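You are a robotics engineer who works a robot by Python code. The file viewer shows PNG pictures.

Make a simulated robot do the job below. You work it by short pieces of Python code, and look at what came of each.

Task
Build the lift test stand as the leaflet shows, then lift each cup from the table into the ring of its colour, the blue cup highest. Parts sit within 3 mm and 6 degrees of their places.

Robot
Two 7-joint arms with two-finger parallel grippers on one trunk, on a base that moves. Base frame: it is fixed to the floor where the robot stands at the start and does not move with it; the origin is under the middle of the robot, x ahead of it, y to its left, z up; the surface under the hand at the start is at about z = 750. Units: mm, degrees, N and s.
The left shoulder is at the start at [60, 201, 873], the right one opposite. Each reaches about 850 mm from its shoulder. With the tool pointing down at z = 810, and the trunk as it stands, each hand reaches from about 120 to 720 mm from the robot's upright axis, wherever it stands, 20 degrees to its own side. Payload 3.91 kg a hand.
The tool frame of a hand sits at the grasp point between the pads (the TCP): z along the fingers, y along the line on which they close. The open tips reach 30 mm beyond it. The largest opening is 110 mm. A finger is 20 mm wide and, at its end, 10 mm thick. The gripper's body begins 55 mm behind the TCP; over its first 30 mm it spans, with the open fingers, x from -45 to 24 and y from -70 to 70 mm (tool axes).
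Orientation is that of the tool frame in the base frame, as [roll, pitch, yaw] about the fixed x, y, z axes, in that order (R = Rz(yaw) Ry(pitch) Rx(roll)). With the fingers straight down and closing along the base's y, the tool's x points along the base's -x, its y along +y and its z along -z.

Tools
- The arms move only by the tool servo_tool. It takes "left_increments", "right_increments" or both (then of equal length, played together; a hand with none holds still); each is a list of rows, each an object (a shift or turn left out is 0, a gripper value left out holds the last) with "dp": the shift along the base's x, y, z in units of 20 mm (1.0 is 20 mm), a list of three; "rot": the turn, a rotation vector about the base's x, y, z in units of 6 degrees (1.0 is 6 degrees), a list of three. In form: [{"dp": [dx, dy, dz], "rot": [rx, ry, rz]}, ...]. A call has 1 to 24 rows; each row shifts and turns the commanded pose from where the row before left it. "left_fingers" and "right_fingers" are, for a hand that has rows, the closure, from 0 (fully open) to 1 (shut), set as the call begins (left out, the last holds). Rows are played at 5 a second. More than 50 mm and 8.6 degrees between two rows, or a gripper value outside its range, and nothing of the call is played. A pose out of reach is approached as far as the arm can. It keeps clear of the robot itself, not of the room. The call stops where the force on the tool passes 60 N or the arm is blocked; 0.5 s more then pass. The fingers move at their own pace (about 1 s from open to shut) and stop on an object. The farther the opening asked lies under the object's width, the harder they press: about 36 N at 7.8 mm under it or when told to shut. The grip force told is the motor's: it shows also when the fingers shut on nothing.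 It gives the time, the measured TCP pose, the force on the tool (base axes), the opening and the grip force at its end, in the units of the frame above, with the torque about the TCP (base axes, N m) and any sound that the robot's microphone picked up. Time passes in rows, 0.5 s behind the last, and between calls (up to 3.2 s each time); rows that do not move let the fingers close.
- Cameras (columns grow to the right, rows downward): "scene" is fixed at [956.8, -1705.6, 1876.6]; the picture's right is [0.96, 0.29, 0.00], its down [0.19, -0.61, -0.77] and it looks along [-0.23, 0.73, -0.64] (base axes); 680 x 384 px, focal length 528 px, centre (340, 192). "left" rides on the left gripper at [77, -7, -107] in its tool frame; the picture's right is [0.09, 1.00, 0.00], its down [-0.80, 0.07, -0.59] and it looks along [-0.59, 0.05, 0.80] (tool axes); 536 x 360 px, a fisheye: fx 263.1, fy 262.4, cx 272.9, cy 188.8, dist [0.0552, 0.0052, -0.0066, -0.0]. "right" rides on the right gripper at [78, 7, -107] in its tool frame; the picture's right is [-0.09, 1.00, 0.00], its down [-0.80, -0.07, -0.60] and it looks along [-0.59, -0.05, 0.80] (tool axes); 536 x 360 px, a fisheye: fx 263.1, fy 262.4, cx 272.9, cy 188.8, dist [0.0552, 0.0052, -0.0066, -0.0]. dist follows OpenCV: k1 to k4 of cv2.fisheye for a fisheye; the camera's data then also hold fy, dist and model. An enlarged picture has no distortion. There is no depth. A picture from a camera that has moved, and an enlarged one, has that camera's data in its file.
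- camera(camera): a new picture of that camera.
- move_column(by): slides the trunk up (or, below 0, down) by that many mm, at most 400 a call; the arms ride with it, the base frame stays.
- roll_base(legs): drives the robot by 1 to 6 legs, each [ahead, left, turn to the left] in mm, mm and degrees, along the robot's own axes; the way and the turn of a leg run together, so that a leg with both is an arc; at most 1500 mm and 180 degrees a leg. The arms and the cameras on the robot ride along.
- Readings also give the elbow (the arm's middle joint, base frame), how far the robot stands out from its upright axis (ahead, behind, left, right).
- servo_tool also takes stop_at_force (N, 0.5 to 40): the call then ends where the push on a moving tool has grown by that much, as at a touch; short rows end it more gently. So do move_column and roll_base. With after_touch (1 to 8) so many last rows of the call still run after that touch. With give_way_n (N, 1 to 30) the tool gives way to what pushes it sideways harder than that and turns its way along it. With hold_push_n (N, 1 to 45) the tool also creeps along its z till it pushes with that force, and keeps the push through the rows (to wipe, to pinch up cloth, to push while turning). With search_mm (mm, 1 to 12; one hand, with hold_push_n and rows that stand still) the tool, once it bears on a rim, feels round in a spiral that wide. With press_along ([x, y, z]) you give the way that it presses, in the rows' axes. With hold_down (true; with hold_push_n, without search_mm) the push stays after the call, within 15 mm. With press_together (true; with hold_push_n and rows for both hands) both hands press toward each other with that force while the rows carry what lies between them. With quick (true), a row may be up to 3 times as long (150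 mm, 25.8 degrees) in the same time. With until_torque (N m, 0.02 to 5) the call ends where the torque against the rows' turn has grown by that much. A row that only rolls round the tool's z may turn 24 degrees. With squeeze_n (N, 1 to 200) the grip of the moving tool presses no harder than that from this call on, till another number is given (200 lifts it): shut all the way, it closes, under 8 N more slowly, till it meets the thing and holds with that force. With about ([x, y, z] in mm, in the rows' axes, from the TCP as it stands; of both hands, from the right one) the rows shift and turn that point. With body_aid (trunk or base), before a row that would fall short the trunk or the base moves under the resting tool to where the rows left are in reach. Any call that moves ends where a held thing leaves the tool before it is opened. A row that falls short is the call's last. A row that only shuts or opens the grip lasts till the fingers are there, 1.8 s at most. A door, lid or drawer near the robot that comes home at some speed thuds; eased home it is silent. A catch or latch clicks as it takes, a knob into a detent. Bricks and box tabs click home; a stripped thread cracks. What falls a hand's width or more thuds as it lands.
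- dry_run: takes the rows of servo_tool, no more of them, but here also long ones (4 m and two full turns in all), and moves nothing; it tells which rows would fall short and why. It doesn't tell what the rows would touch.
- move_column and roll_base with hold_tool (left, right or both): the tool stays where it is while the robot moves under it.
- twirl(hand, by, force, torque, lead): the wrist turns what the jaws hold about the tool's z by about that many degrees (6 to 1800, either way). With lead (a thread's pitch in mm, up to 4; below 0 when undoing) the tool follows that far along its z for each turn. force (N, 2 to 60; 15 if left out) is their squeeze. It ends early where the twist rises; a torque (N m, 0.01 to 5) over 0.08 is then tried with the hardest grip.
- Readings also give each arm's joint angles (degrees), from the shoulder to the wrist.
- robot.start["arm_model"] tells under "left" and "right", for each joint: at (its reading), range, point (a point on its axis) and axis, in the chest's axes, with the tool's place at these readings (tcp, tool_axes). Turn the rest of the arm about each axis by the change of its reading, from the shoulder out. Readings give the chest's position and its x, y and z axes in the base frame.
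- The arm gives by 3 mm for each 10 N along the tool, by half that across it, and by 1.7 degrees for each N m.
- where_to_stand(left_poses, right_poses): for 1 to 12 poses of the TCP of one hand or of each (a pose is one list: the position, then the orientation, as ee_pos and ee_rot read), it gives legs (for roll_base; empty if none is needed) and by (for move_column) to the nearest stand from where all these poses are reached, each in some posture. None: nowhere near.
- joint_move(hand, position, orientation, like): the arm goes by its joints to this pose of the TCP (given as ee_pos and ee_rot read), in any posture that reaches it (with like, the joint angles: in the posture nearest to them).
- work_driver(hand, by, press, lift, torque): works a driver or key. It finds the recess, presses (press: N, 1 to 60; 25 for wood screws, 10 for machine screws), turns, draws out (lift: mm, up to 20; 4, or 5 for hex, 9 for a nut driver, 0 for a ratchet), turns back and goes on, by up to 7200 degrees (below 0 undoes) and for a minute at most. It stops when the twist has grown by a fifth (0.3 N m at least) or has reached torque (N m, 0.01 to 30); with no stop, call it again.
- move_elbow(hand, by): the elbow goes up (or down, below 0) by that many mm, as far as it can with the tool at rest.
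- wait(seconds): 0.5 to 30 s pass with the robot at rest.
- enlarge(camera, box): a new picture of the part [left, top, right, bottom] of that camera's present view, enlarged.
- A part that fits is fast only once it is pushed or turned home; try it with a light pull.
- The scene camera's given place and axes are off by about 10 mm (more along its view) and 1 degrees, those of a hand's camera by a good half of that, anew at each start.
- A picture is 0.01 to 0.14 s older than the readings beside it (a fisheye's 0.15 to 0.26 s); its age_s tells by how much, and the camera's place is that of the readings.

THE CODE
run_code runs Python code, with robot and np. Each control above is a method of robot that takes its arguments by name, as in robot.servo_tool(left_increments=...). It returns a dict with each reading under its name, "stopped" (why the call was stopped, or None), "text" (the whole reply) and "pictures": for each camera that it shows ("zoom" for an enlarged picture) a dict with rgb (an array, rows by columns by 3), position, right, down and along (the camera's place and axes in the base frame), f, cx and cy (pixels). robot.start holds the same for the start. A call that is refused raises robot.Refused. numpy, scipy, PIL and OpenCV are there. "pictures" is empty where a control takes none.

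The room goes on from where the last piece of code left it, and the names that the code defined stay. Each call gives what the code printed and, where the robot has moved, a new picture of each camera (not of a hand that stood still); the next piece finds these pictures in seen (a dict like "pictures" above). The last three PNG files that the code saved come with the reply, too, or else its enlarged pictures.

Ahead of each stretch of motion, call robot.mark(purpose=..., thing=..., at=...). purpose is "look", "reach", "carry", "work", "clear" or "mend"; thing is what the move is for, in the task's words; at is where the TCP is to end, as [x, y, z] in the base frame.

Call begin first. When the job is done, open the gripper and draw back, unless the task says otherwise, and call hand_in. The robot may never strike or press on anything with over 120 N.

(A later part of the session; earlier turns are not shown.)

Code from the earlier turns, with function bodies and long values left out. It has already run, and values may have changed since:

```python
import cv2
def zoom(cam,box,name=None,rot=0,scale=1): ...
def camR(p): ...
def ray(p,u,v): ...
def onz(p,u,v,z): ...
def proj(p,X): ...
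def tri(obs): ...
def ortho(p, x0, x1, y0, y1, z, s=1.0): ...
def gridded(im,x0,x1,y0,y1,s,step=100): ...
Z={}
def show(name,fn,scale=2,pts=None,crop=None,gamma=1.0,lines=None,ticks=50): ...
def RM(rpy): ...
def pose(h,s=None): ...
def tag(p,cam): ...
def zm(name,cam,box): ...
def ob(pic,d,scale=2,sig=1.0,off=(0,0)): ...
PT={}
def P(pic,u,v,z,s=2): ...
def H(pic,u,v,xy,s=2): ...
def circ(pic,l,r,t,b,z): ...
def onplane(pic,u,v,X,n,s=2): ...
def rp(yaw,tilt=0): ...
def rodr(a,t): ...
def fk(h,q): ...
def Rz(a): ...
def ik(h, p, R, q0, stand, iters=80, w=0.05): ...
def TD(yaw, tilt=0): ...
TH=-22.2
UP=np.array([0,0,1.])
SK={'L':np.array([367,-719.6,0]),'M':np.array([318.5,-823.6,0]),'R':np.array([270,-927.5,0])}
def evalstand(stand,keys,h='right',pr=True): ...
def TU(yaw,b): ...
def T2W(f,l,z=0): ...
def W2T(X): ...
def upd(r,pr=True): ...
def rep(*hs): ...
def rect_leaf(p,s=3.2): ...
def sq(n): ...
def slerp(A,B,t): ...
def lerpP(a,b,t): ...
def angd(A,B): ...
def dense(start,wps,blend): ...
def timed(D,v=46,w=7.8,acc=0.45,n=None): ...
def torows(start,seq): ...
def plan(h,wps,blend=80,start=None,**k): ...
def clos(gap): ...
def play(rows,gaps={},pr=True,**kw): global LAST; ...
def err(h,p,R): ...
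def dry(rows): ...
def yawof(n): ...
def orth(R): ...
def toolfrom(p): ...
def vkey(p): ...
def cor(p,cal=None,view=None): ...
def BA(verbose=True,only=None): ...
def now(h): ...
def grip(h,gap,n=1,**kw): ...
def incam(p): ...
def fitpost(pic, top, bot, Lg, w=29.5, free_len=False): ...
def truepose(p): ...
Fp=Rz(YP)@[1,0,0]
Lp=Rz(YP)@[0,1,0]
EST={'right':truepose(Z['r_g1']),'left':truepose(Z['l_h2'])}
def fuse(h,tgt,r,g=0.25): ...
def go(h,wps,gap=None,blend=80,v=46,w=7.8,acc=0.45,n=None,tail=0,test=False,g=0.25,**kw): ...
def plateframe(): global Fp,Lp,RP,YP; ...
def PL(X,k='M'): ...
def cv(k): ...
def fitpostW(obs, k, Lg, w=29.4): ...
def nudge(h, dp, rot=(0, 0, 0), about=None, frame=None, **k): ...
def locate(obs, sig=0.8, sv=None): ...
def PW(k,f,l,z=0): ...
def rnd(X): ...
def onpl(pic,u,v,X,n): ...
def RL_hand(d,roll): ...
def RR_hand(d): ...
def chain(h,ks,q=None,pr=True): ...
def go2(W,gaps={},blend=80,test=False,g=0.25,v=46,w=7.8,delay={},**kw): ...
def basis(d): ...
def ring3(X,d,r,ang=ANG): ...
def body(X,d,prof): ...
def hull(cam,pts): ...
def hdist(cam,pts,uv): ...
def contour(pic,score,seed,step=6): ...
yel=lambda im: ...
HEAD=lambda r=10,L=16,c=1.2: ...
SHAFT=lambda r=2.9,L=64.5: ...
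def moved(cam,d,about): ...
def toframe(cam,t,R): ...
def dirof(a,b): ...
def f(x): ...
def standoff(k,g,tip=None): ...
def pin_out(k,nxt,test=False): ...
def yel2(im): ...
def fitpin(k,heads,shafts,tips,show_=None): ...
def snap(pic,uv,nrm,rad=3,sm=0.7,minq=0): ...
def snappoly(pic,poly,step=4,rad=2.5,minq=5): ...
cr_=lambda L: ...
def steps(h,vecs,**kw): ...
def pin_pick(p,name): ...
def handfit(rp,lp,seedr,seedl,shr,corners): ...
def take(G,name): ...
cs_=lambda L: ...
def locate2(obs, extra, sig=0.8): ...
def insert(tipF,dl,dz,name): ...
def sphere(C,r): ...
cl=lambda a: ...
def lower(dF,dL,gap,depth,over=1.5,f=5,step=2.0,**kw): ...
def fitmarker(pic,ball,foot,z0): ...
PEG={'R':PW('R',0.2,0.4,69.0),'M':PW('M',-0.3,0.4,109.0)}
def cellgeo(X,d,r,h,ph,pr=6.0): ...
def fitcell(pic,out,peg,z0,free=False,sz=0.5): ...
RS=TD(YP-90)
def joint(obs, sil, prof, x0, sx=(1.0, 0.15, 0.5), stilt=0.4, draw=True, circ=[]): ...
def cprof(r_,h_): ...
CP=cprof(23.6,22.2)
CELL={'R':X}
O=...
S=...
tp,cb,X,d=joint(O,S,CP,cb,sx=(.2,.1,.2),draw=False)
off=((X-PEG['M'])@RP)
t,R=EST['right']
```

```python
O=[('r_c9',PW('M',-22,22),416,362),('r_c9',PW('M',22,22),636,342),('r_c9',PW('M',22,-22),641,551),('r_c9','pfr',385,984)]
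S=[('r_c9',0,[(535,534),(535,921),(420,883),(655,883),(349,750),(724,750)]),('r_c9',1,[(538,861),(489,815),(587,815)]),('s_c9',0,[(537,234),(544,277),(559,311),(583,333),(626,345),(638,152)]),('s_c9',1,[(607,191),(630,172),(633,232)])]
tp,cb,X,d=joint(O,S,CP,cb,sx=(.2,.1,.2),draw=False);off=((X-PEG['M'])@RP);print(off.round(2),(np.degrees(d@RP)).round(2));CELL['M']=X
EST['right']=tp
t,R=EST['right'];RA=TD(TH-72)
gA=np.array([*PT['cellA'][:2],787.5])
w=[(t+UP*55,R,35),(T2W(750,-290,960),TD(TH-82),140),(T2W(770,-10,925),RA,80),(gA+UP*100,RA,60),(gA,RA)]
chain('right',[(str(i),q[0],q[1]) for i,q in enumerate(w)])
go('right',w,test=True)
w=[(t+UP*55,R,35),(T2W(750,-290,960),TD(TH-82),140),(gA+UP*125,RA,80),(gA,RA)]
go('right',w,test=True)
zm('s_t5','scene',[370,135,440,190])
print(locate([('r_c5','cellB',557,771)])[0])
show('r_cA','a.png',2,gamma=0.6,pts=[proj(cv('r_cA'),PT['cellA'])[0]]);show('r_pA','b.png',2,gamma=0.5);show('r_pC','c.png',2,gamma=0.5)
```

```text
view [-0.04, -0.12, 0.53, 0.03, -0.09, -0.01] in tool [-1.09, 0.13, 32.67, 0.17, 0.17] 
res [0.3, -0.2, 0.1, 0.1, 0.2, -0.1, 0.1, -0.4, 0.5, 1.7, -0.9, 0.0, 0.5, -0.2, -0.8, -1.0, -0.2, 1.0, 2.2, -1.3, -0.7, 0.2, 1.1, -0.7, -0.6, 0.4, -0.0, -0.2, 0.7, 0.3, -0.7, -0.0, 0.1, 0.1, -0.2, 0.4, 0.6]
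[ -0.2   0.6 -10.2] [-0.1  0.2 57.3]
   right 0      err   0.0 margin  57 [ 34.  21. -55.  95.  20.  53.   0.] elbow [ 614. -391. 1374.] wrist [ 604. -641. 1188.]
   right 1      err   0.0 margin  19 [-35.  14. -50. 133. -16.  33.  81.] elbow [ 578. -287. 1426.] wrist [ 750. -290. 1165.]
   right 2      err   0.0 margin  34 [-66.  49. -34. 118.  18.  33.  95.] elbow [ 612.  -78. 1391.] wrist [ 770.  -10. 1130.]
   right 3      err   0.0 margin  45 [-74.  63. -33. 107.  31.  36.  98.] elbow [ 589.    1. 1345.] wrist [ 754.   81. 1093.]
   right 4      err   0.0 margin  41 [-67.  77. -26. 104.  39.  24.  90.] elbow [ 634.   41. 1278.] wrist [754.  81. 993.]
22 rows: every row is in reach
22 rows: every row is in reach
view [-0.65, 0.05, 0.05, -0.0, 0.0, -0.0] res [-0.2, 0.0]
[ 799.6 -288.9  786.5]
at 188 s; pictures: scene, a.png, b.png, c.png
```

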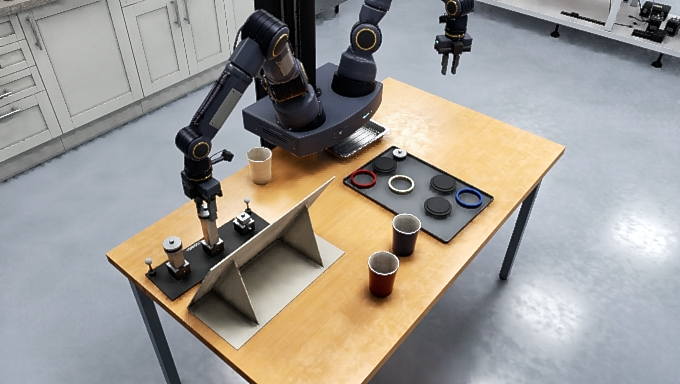

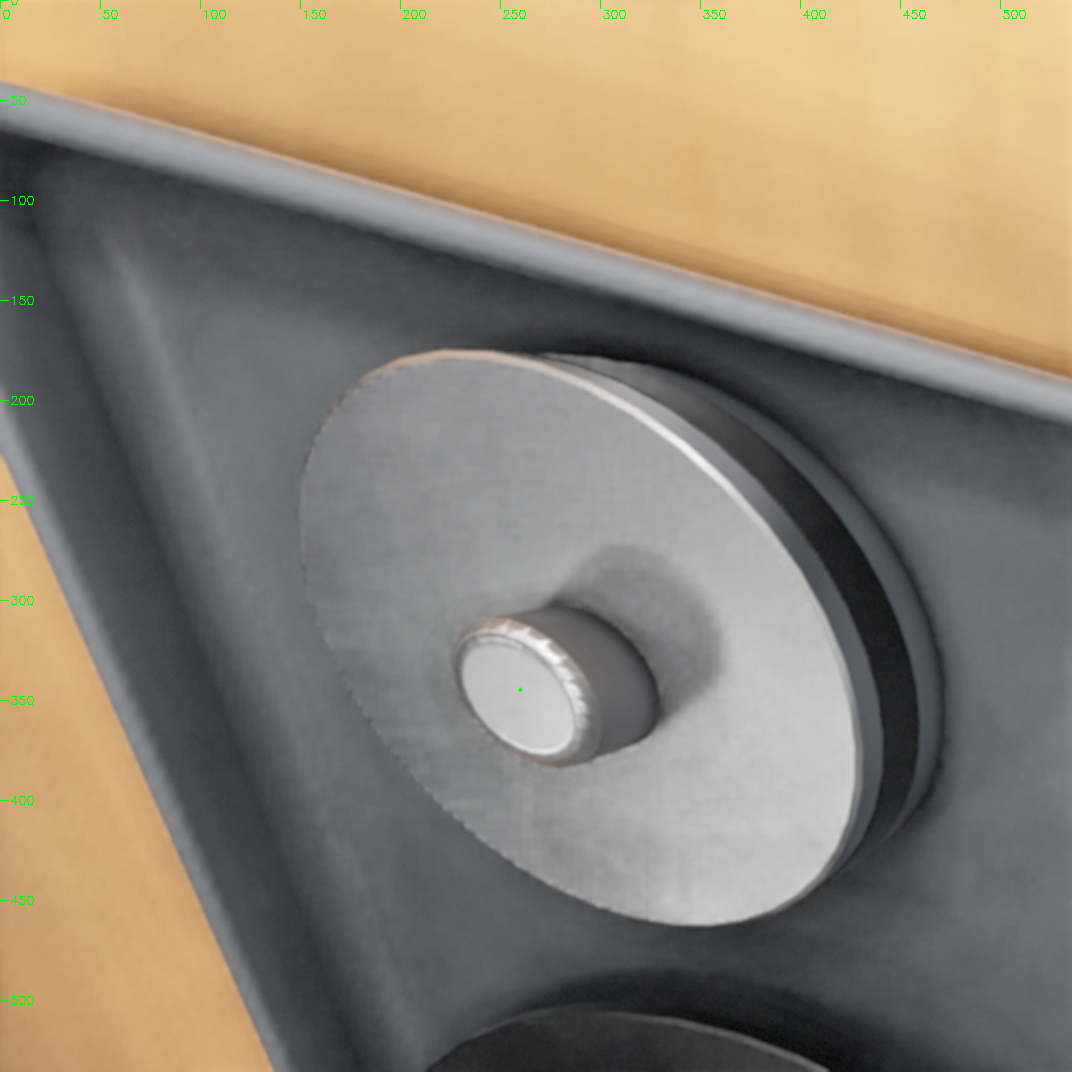

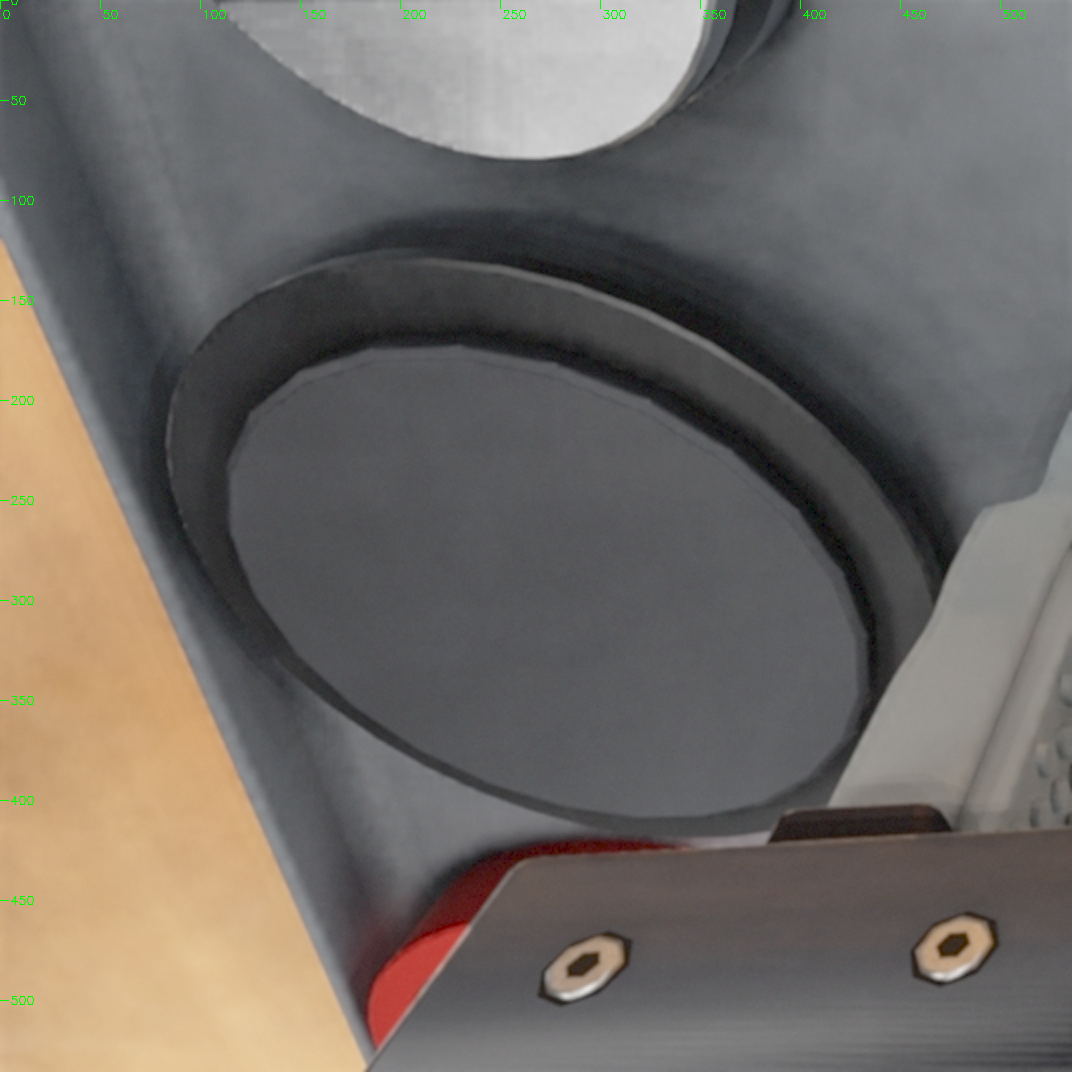

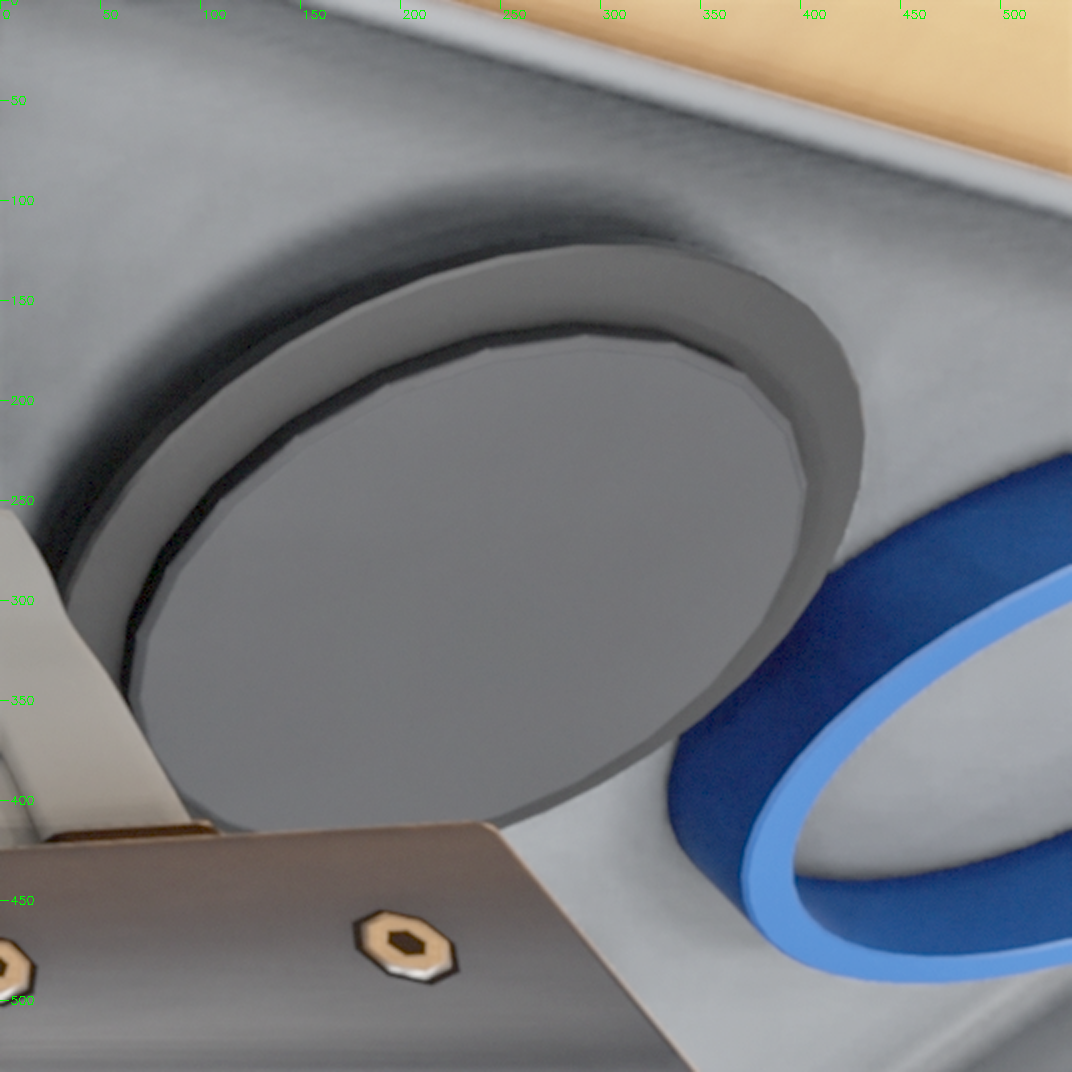

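```python
RA=TD(TH-76)
w=[(t+UP*55,R,35),(T2W(750,-290,960),TD(TH-82),140),(gA+UP*125,RA,80),(gA,RA)]
robot.mark(purpose='clear',thing='load cell',at=(t+UP*55).round(1).tolist())
grip('right',64)
robot.mark(purpose='reach',thing='third load cell',at=gA.round(1).tolist())
r=go('right',w,tail=1)
zm('r_d1','right',[170,40,380,250]);show('r_d1','a.png',2,gamma=0.7)
zm('s_d1','scene',[160,190,260,270]);show('s_d1','b.png',2)
```

```text
t 189.1 stopped None
   ["right joints allow a turn about the tool's z of: [200.0, -190.0]"]
right pos [317.8, -823.5, 929.4] rot [-180.0, 0.3, 65.0] F [0.2, 0.1, -0.1] M [-0.02, 0.02, -0.03] gap 64.3 grip 0.0 q [37.3, 28.7, -54.1, 97.3, 28.9, 46.9, -7.0]
base [408.3, -188.3, -21.6] chest [408.8, -191.3, 1101.2]
t 194.7 stopped None
   ["right joints allow a turn about the tool's z of: [100.0, -350.0]"]
right pos [728.4, -209.2, 786.7] rot [-179.7, -0.2, 81.7] F [-0.3, 0.1, -0.4] M [0.0, -0.01, 0.01] gap 64.3 grip 0.0 q [-67.5, 76.9, -25.9, 103.6, 39.2, 23.9, 95.0]
base [408.3, -188.3, -21.6] chest [410.6, -187.8, 1102.0]
  err [-0.4  1.  -0.8] [0.24, 0.27, -0.1]
at 195 s; pictures: scene, right, a.png, b.png
```

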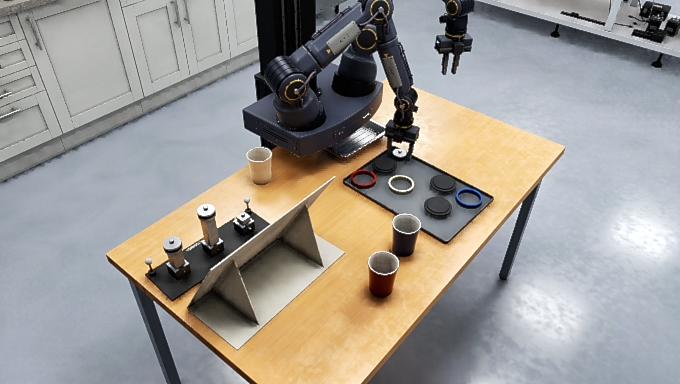

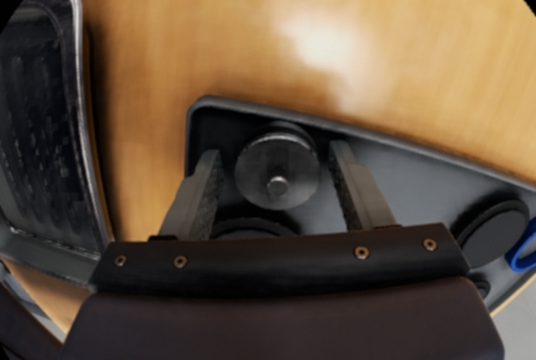

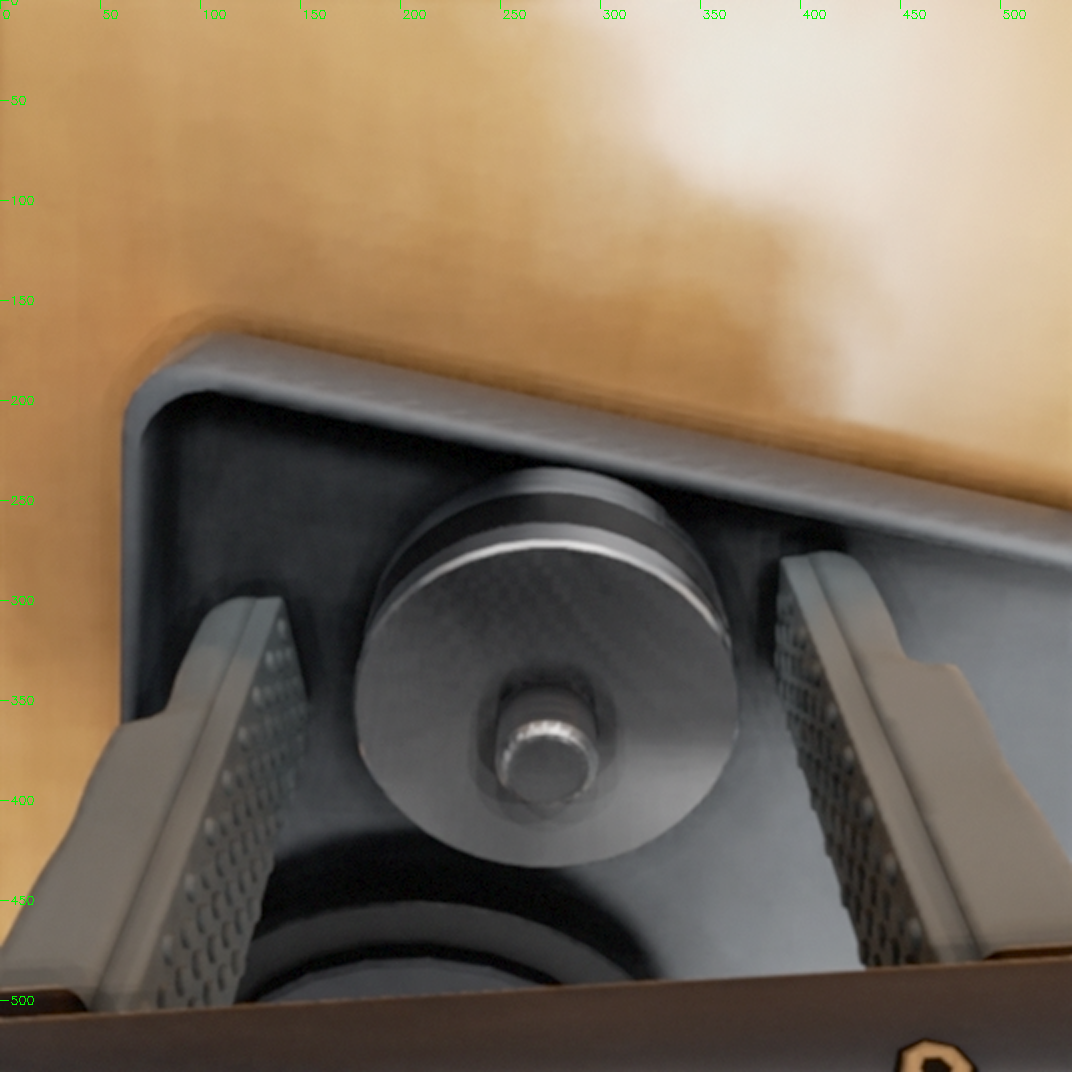

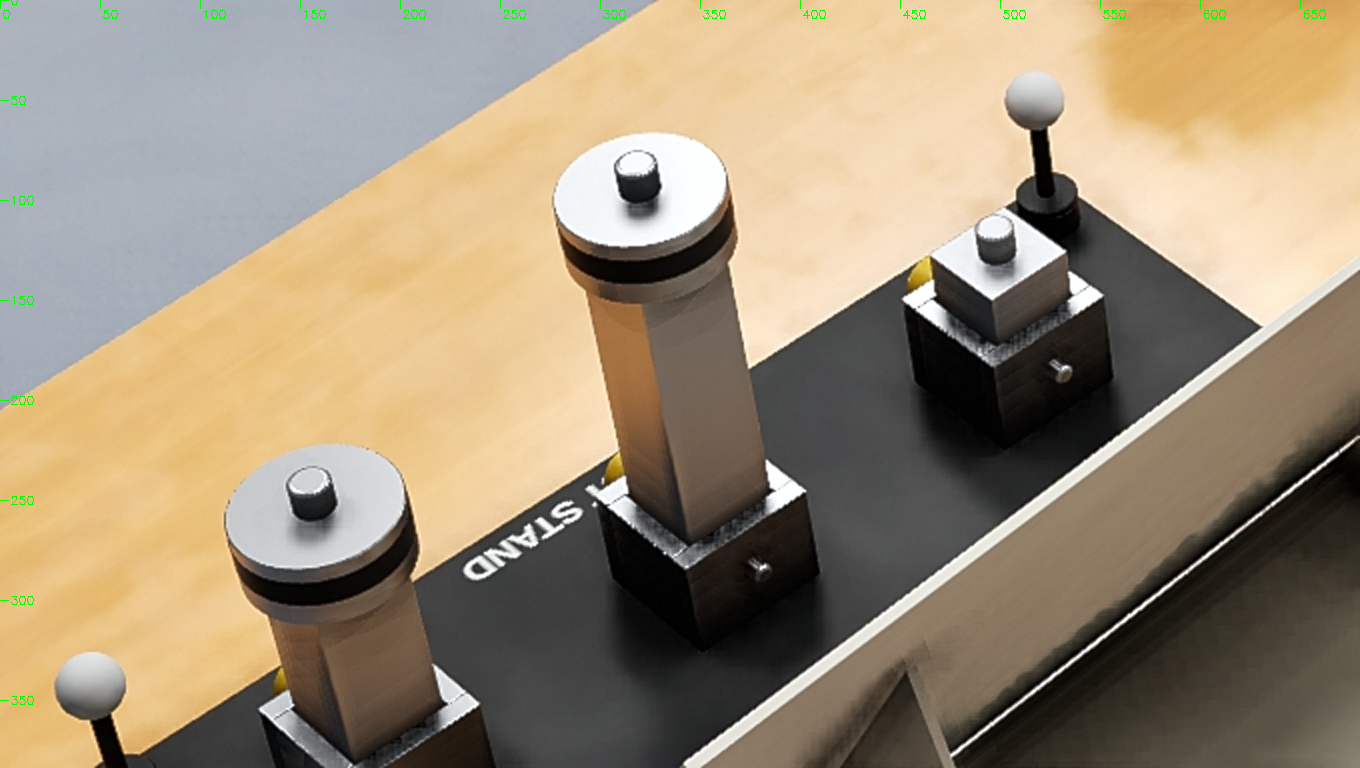

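```python
grip('right',0)
t,R=EST['right'];cb=np.array([-0.1,0,33.3])
hv=PEG['L']+UP*8-RS@cb
w=[(t+UP*125,R,80),(T2W(750,-290,945),TD(TH-84),120),(np.array([hv[0],hv[1],945]),RS,55),(hv,RS)]
robot.mark(purpose='carry',thing='load cell onto the left post',at=(hv-UP*18).round(1).tolist())
r=go('right',w,tail=1)
zm('r_d2','right',[170,30,380,240]);show('r_d2','a.png',2,gamma=0.7)
zm('s_d2','scene',[205,185,275,245]);show('s_d2','b.png',2)
```

```text
t 195.7 stopped None
   ["right joints allow a turn about the tool's z of: [100.0, -350.0]"]
right pos [728.7, -208.8, 786.4] rot [-179.5, -0.1, 81.8] F [-0.8, -0.9, 1.0] M [-0.01, -0.02, -0.01] gap 47.6 grip 35.9 q [-67.5, 77.0, -26.0, 103.4, 39.1, 24.2, 95.1]
base [408.2, -188.3, -21.6] chest [410.5, -187.9, 1102.0]
t 200.5 stopped None
   ["right joints allow a turn about the tool's z of: [210.0, -250.0]"]
right pos [367.3, -723.0, 866.1] rot [-179.7, 0.0, 64.9] F [-0.5, -0.8, -2.5] M [0.0, 0.02, -0.03] gap 47.6 grip 35.3 q [36.1, 25.9, -43.1, 120.1, 29.6, 23.5, -5.1]
base [408.2, -188.3, -21.6] chest [409.1, -191.0, 1101.2]
  err [ 0.7 -2.2 -0.7] [0.13, 0.27, 0.12]
at 201 s; pictures: scene, right, a.png, b.png
```

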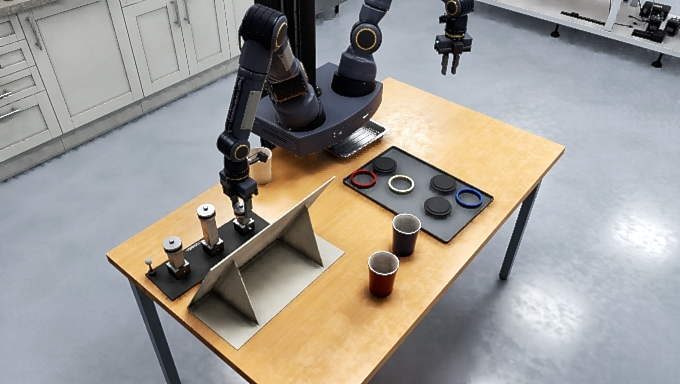

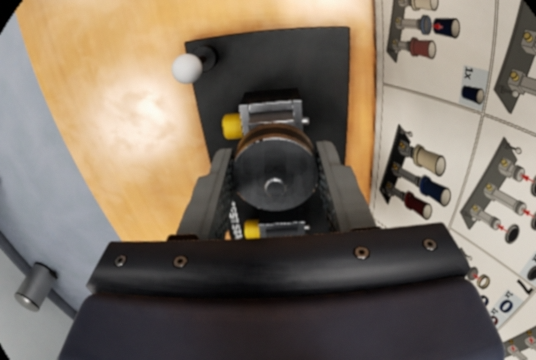

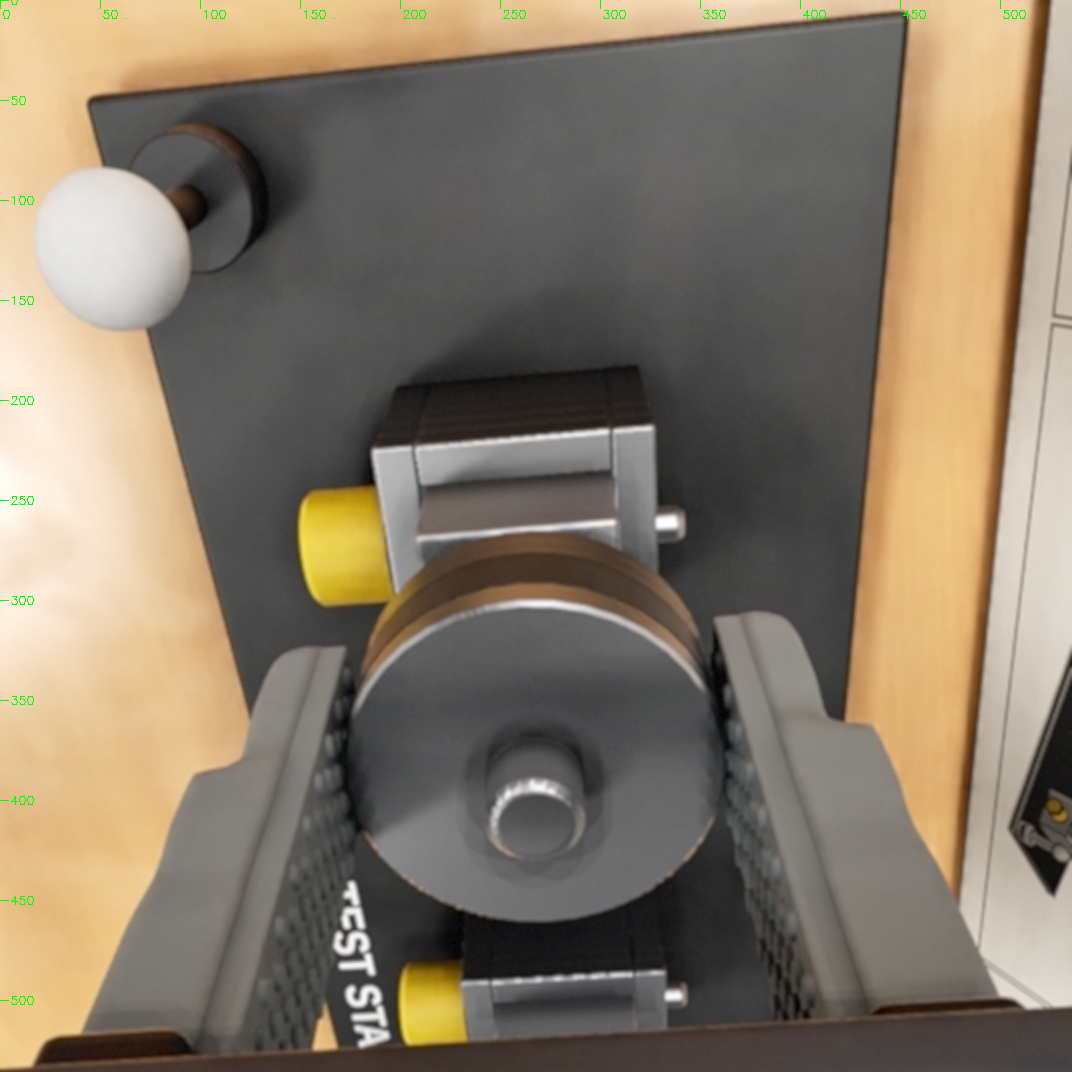

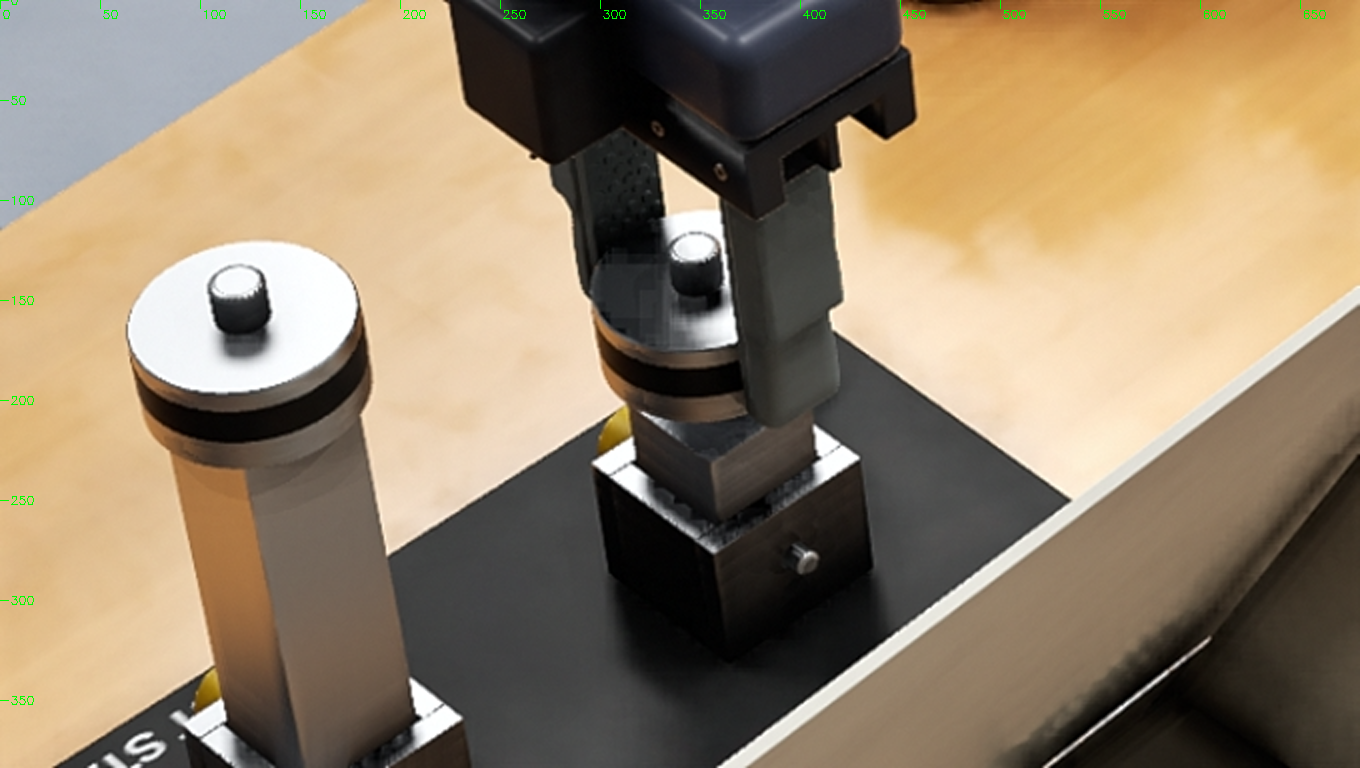

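```python
O=[('r_d2',PW('L',-22,22),372,450),('r_d2',PW('L',22,22),654,425),('r_d2',PW('M',-22,22),462,981),('r_d2',PW('M',22,22),665,970),('r_d2',PEG['L']+RP@[-14.7,14.7,-10],417,536),('r_d2',PEG['L']+RP@[14.7,14.7,-10],616,519)]
S=[('r_d2',0,[(535,532),(535,921),(420,883),(655,883),(349,750),(723,750)]),('r_d2',1,[(537,860),(488,815),(585,815)]),('s_d2',0,[(590,297),(597,345),(610,383),(640,409),(690,421),(710,210)]),('s_d2',1,[(669,252),(695,231),(698,296),(721,250)])]
tp,cb,X,d=joint(O,S,CP,cb);off=((X-PEG['L'])@RP);print(off.round(2),(np.degrees(d@RP)).round(2))
print('cellM peg',PL(onz(cv('s_d2'),237/2,282/2,SK['M'][2]+131.2),'M'))
```

```text
view [-0.61, 0.48, 0.69, 0.08, -0.08, -0.08] in tool [-1.11, 0.02, 32.8, 0.25, 0.1] 
res [0.1, -1.0, 0.3, -0.3, -0.9, -0.4, 0.4, -0.5, -0.2, 0.1, 1.2, 0.7, 1.5, 1.9, -0.9, 0.6, -0.2, -0.1, -0.9, -1.2, -0.7, 1.7, 1.7, -0.2, 0.1, 0.3, 0.9, -1.1, 0.2, -0.7, -0.5, -0.8, 0.6, 0.9, 0.7, -0.7, -0.7, -1.0, 0.1, -1.0, 0.6, 0.3]
[ 1.4 -2.3  8.2] [ 0.6 -0.1 57.3]
cellM peg [  0.2   0.2 131.2]
at 201 s; pictures: a.png, b.png
```

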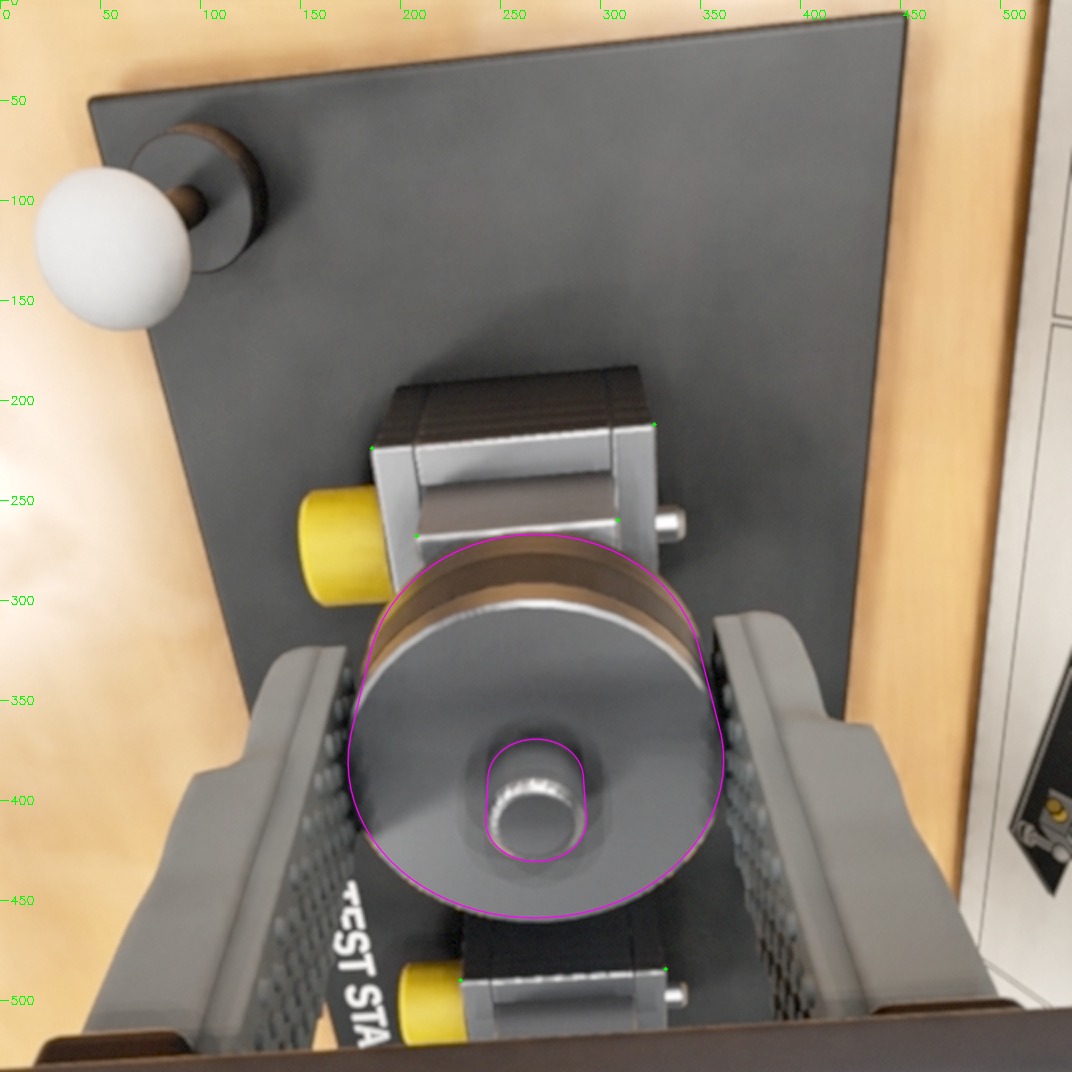

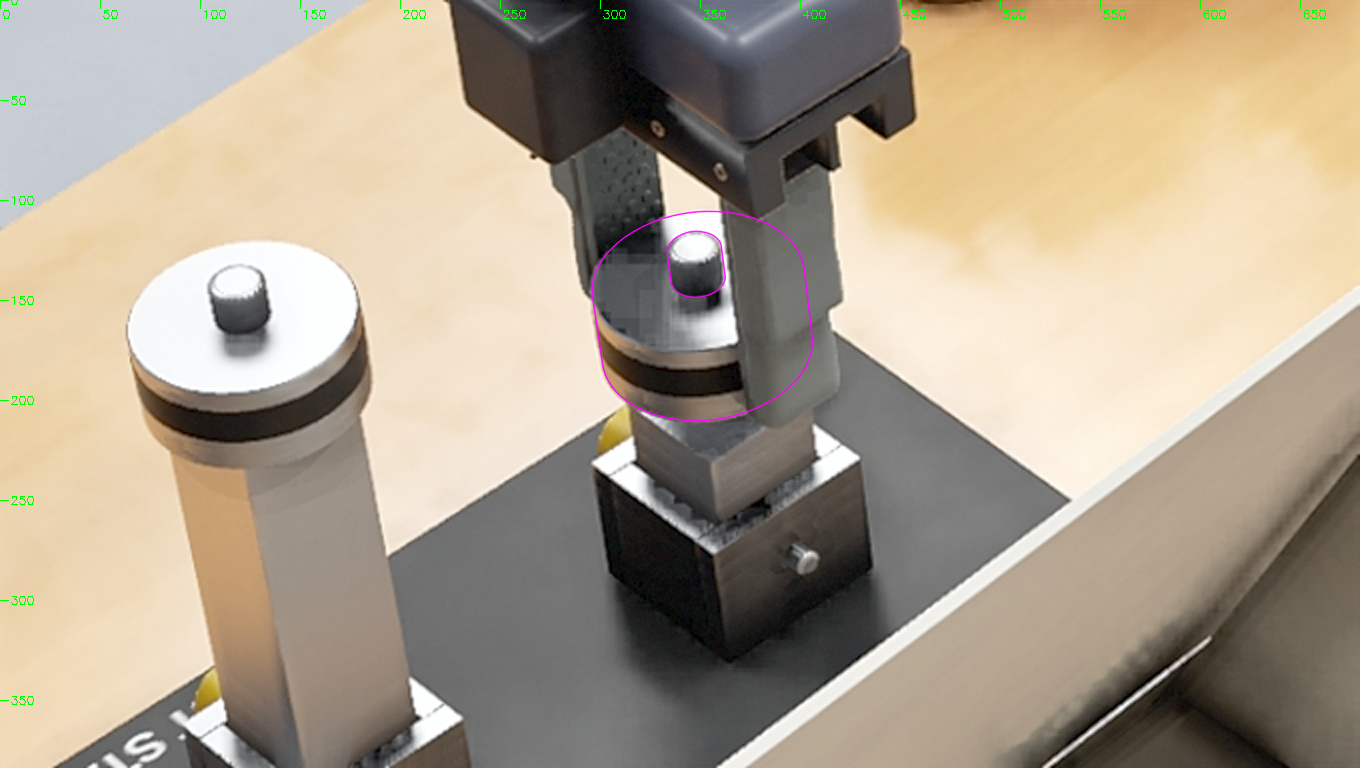

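```python
EST['right']=tp
c=-Fp*1.2+Lp*2.0
r=steps('right',[c*0.6-UP*3,c*0.4-UP*3],stop_at_force=6)
zm('r_d3','right',[170,30,380,240]);show('r_d3','a.png',2,gamma=0.7)
zm('s_d3','scene',[205,185,275,245]);show('s_d3','b.png',2)
def track(a,b,pts,R=14,S=30,pred=None):
    # follow points (2x px) from picture a to picture b by template matching
    A=cv2.resize(cv2.cvtColor(Z[a]['rgb'],cv2.COLOR_RGB2GRAY),None,fx=2,fy=2,interpolation=cv2.INTER_CUBIC).astype(np.float32)
    B=cv2.resize(cv2.cvtColor(Z[b]['rgb'],cv2.COLOR_RGB2GRAY),None,fx=2,fy=2,interpolation=cv2.INTER_CUBIC).astype(np.float32)
    out=[]
    for i,(u,v) in enumerate(pts):
        pu,pv=(u,v) if pred is None else pred[i]
        T=cv2.getRectSubPix(A,(2*R+1,2*R+1),(float(u),float(v)));W=cv2.getRectSubPix(B,(2*(R+S)+1,2*(R+S)+1),(float(pu),float(pv)))
        m=cv2.matchTemplate(W,T,cv2.TM_CCOEFF_NORMED);_,q,_,(x,y)=cv2.minMaxLoc(m)
        sub=lambda l,c,r:0.5*(l-r)/(l-2*c+r)
        dx=sub(*m[y,x-1:x+2]) if 0<x<2*S else 0;dy=sub(*m[y-1:y+2,x]) if 0<y<2*S else 0
        out.append((pu+x+dx-S,pv+y+dy-S,q))
    return np.array(out)
q=track('r_d2','r_d3',[o[2:] for o in O[:4]]);print(q.round(2))
qs=track('s_d2','s_d3',[(695,262)],R=45,S=40);print(qs.round(2))
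```

```text
t 201.4 stopped None
   ["right joints allow a turn about the tool's z of: [210.0, -250.0]"]
right pos [365.7, -719.3, 859.6] rot [-179.7, 0.0, 64.9] F [1.0, 0.2, -2.0] M [-0.02, 0.04, 0.01] gap 47.6 grip 35.7 q [37.9, 26.5, -41.3, 120.6, 30.8, 22.1, -6.5]
base [408.3, -188.3, -21.6] chest [409.0, -191.0, 1101.3]
  moved [-3.1  2.5 -6.9] of [-1.2  2.  -6. ]
[[ 385.2  478.6    1. ]
 [ 673.5  453.7    1. ]
 [ 473.3 1010.4    1. ]
 [ 678.6 1000.     1. ]]
[[699.5 271.8   1. ]]
at 201 s; pictures: scene, right, a.png, b.png
```

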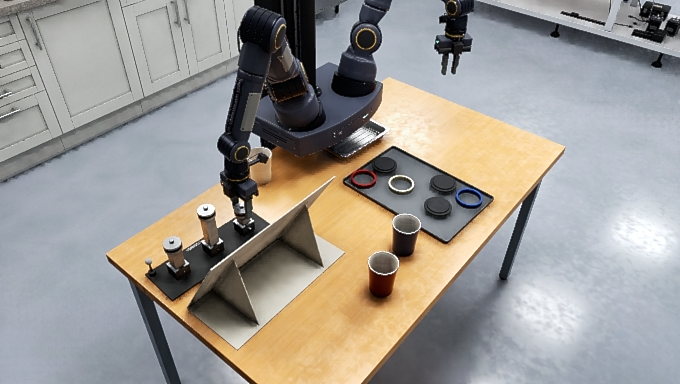

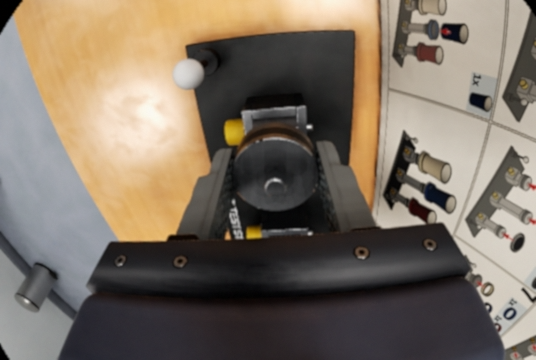

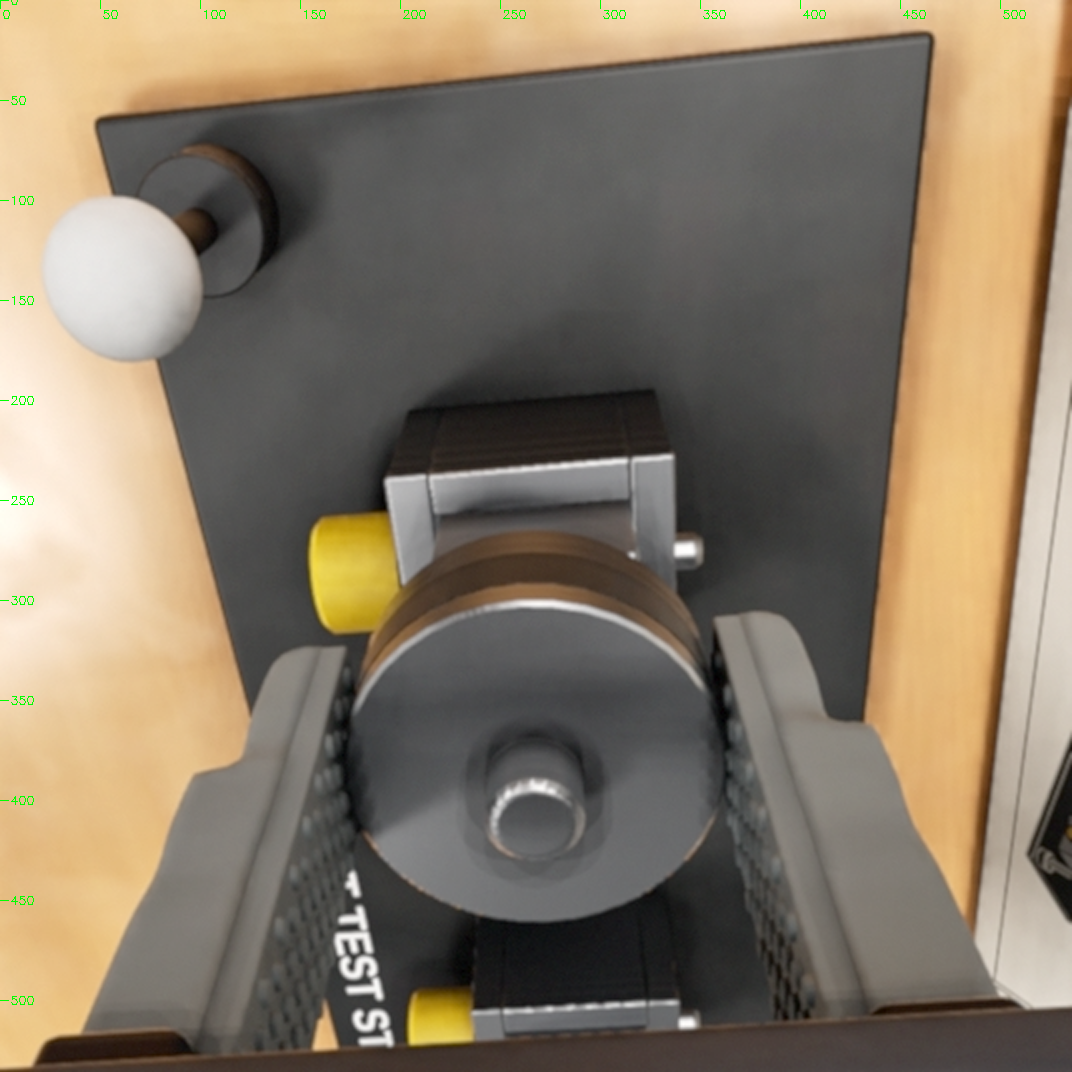

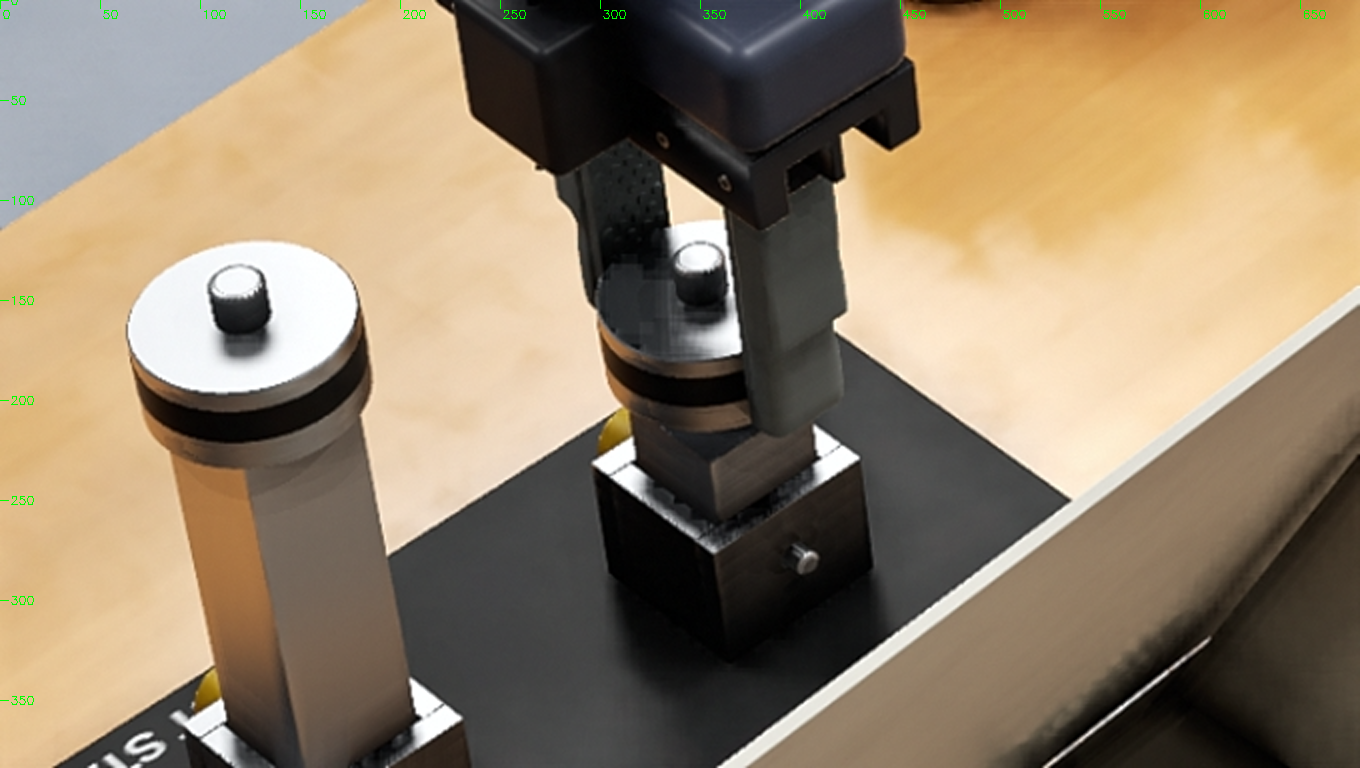

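```python
def carryover(O,S,ha,hb,sa,sb,q,dq):
    O2=[(hb,o[1],p[0],p[1]) for o,p in zip(O,q) if p[2]>0.8]
    S2=[(hb,i,pts) if p==ha else (sb,i,np.array(pts)+dq) for p,i,pts in S]
    return O2,S2
O2,S2=carryover(O[:4],S,'r_d2','r_d3','s_d2','s_d3',q,qs[0,:2]-(695,262))
tp,cb,X,d=joint(O2,S2,CP,cb,sx=(.2,.1,.2),draw=False);off=((X-PEG['L'])@RP);print(off.round(2),(np.degrees(d@RP)).round(2))
```

```text
view [-0.41, -0.62, -0.29, 0.05, -0.08, -0.03] in tool [-1.14, 0.02, 32.8, 0.27, 0.12] 
res [0.5, -0.6, 0.7, -0.1, -0.9, -0.2, 1.0, -0.8, 1.6, 1.8, -1.0, 0.5, -0.1, -0.2, -1.0, -1.1, -0.7, 1.8, 2.0, 0.1, 0.4, 0.7, 1.1, -1.2, 0.4, -0.7, -0.2, -0.5, -0.8, -0.4, 0.4, -0.6, -0.2, -0.2, -0.0, 0.0, 0.7, 0.4]
[-1.2  0.2  1.9] [ 0.5 -0.1 57.3]
at 201 s; pictures: none, as the robot has not moved
```

```python
EST['right']=tp
r=steps('right',[Fp*1.0-Lp*0.1-UP*0.9]+[-UP*2.1]*6,stop_at_force=6)
t,R=EST['right'];print(((t+R@cb-PEG['L'])@RP).round(2))
zm('r_d4','right',[170,30,380,240]);show('r_d4','a.png',2,gamma=0.7)
zm('s_d4','scene',[205,185,275,245]);show('s_d4','b.png',2)
zm('s_t6','scene',[335,135,505,250]);show('s_t6','c.png',2,gamma=0.6)
```

```text
t 203.5 stopped stopped in row 7 (right hand): the force on the tool changed by as much as was asked; the commanded pose now lies on the row's line, as far along as the tool got
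   ["right joints allow a turn about the tool's z of: [210.0, -250.0]", "stopped in row 7 (right hand): the force on the tool changed by as much as was asked; the commanded pose now lies on the row's line, as far along as the tool got"]
right pos [367.7, -719.8, 848.1] rot [-179.7, 0.1, 65.0] F [-0.6, -0.6, -1.2] M [-0.03, 0.0, -0.03] gap 47.6 grip 35.4 q [39.5, 28.5, -39.6, 120.3, 34.1, 20.7, -9.3]
base [408.2, -188.3, -21.6] chest [409.0, -191.0, 1101.0]
  moved [  1.6   0.3 -12.1] of [  1.   -0.1 -13.5]
[  0.4   0.3 -10.2]
at 204 s; pictures: scene, right, a.png, b.png, c.png
```

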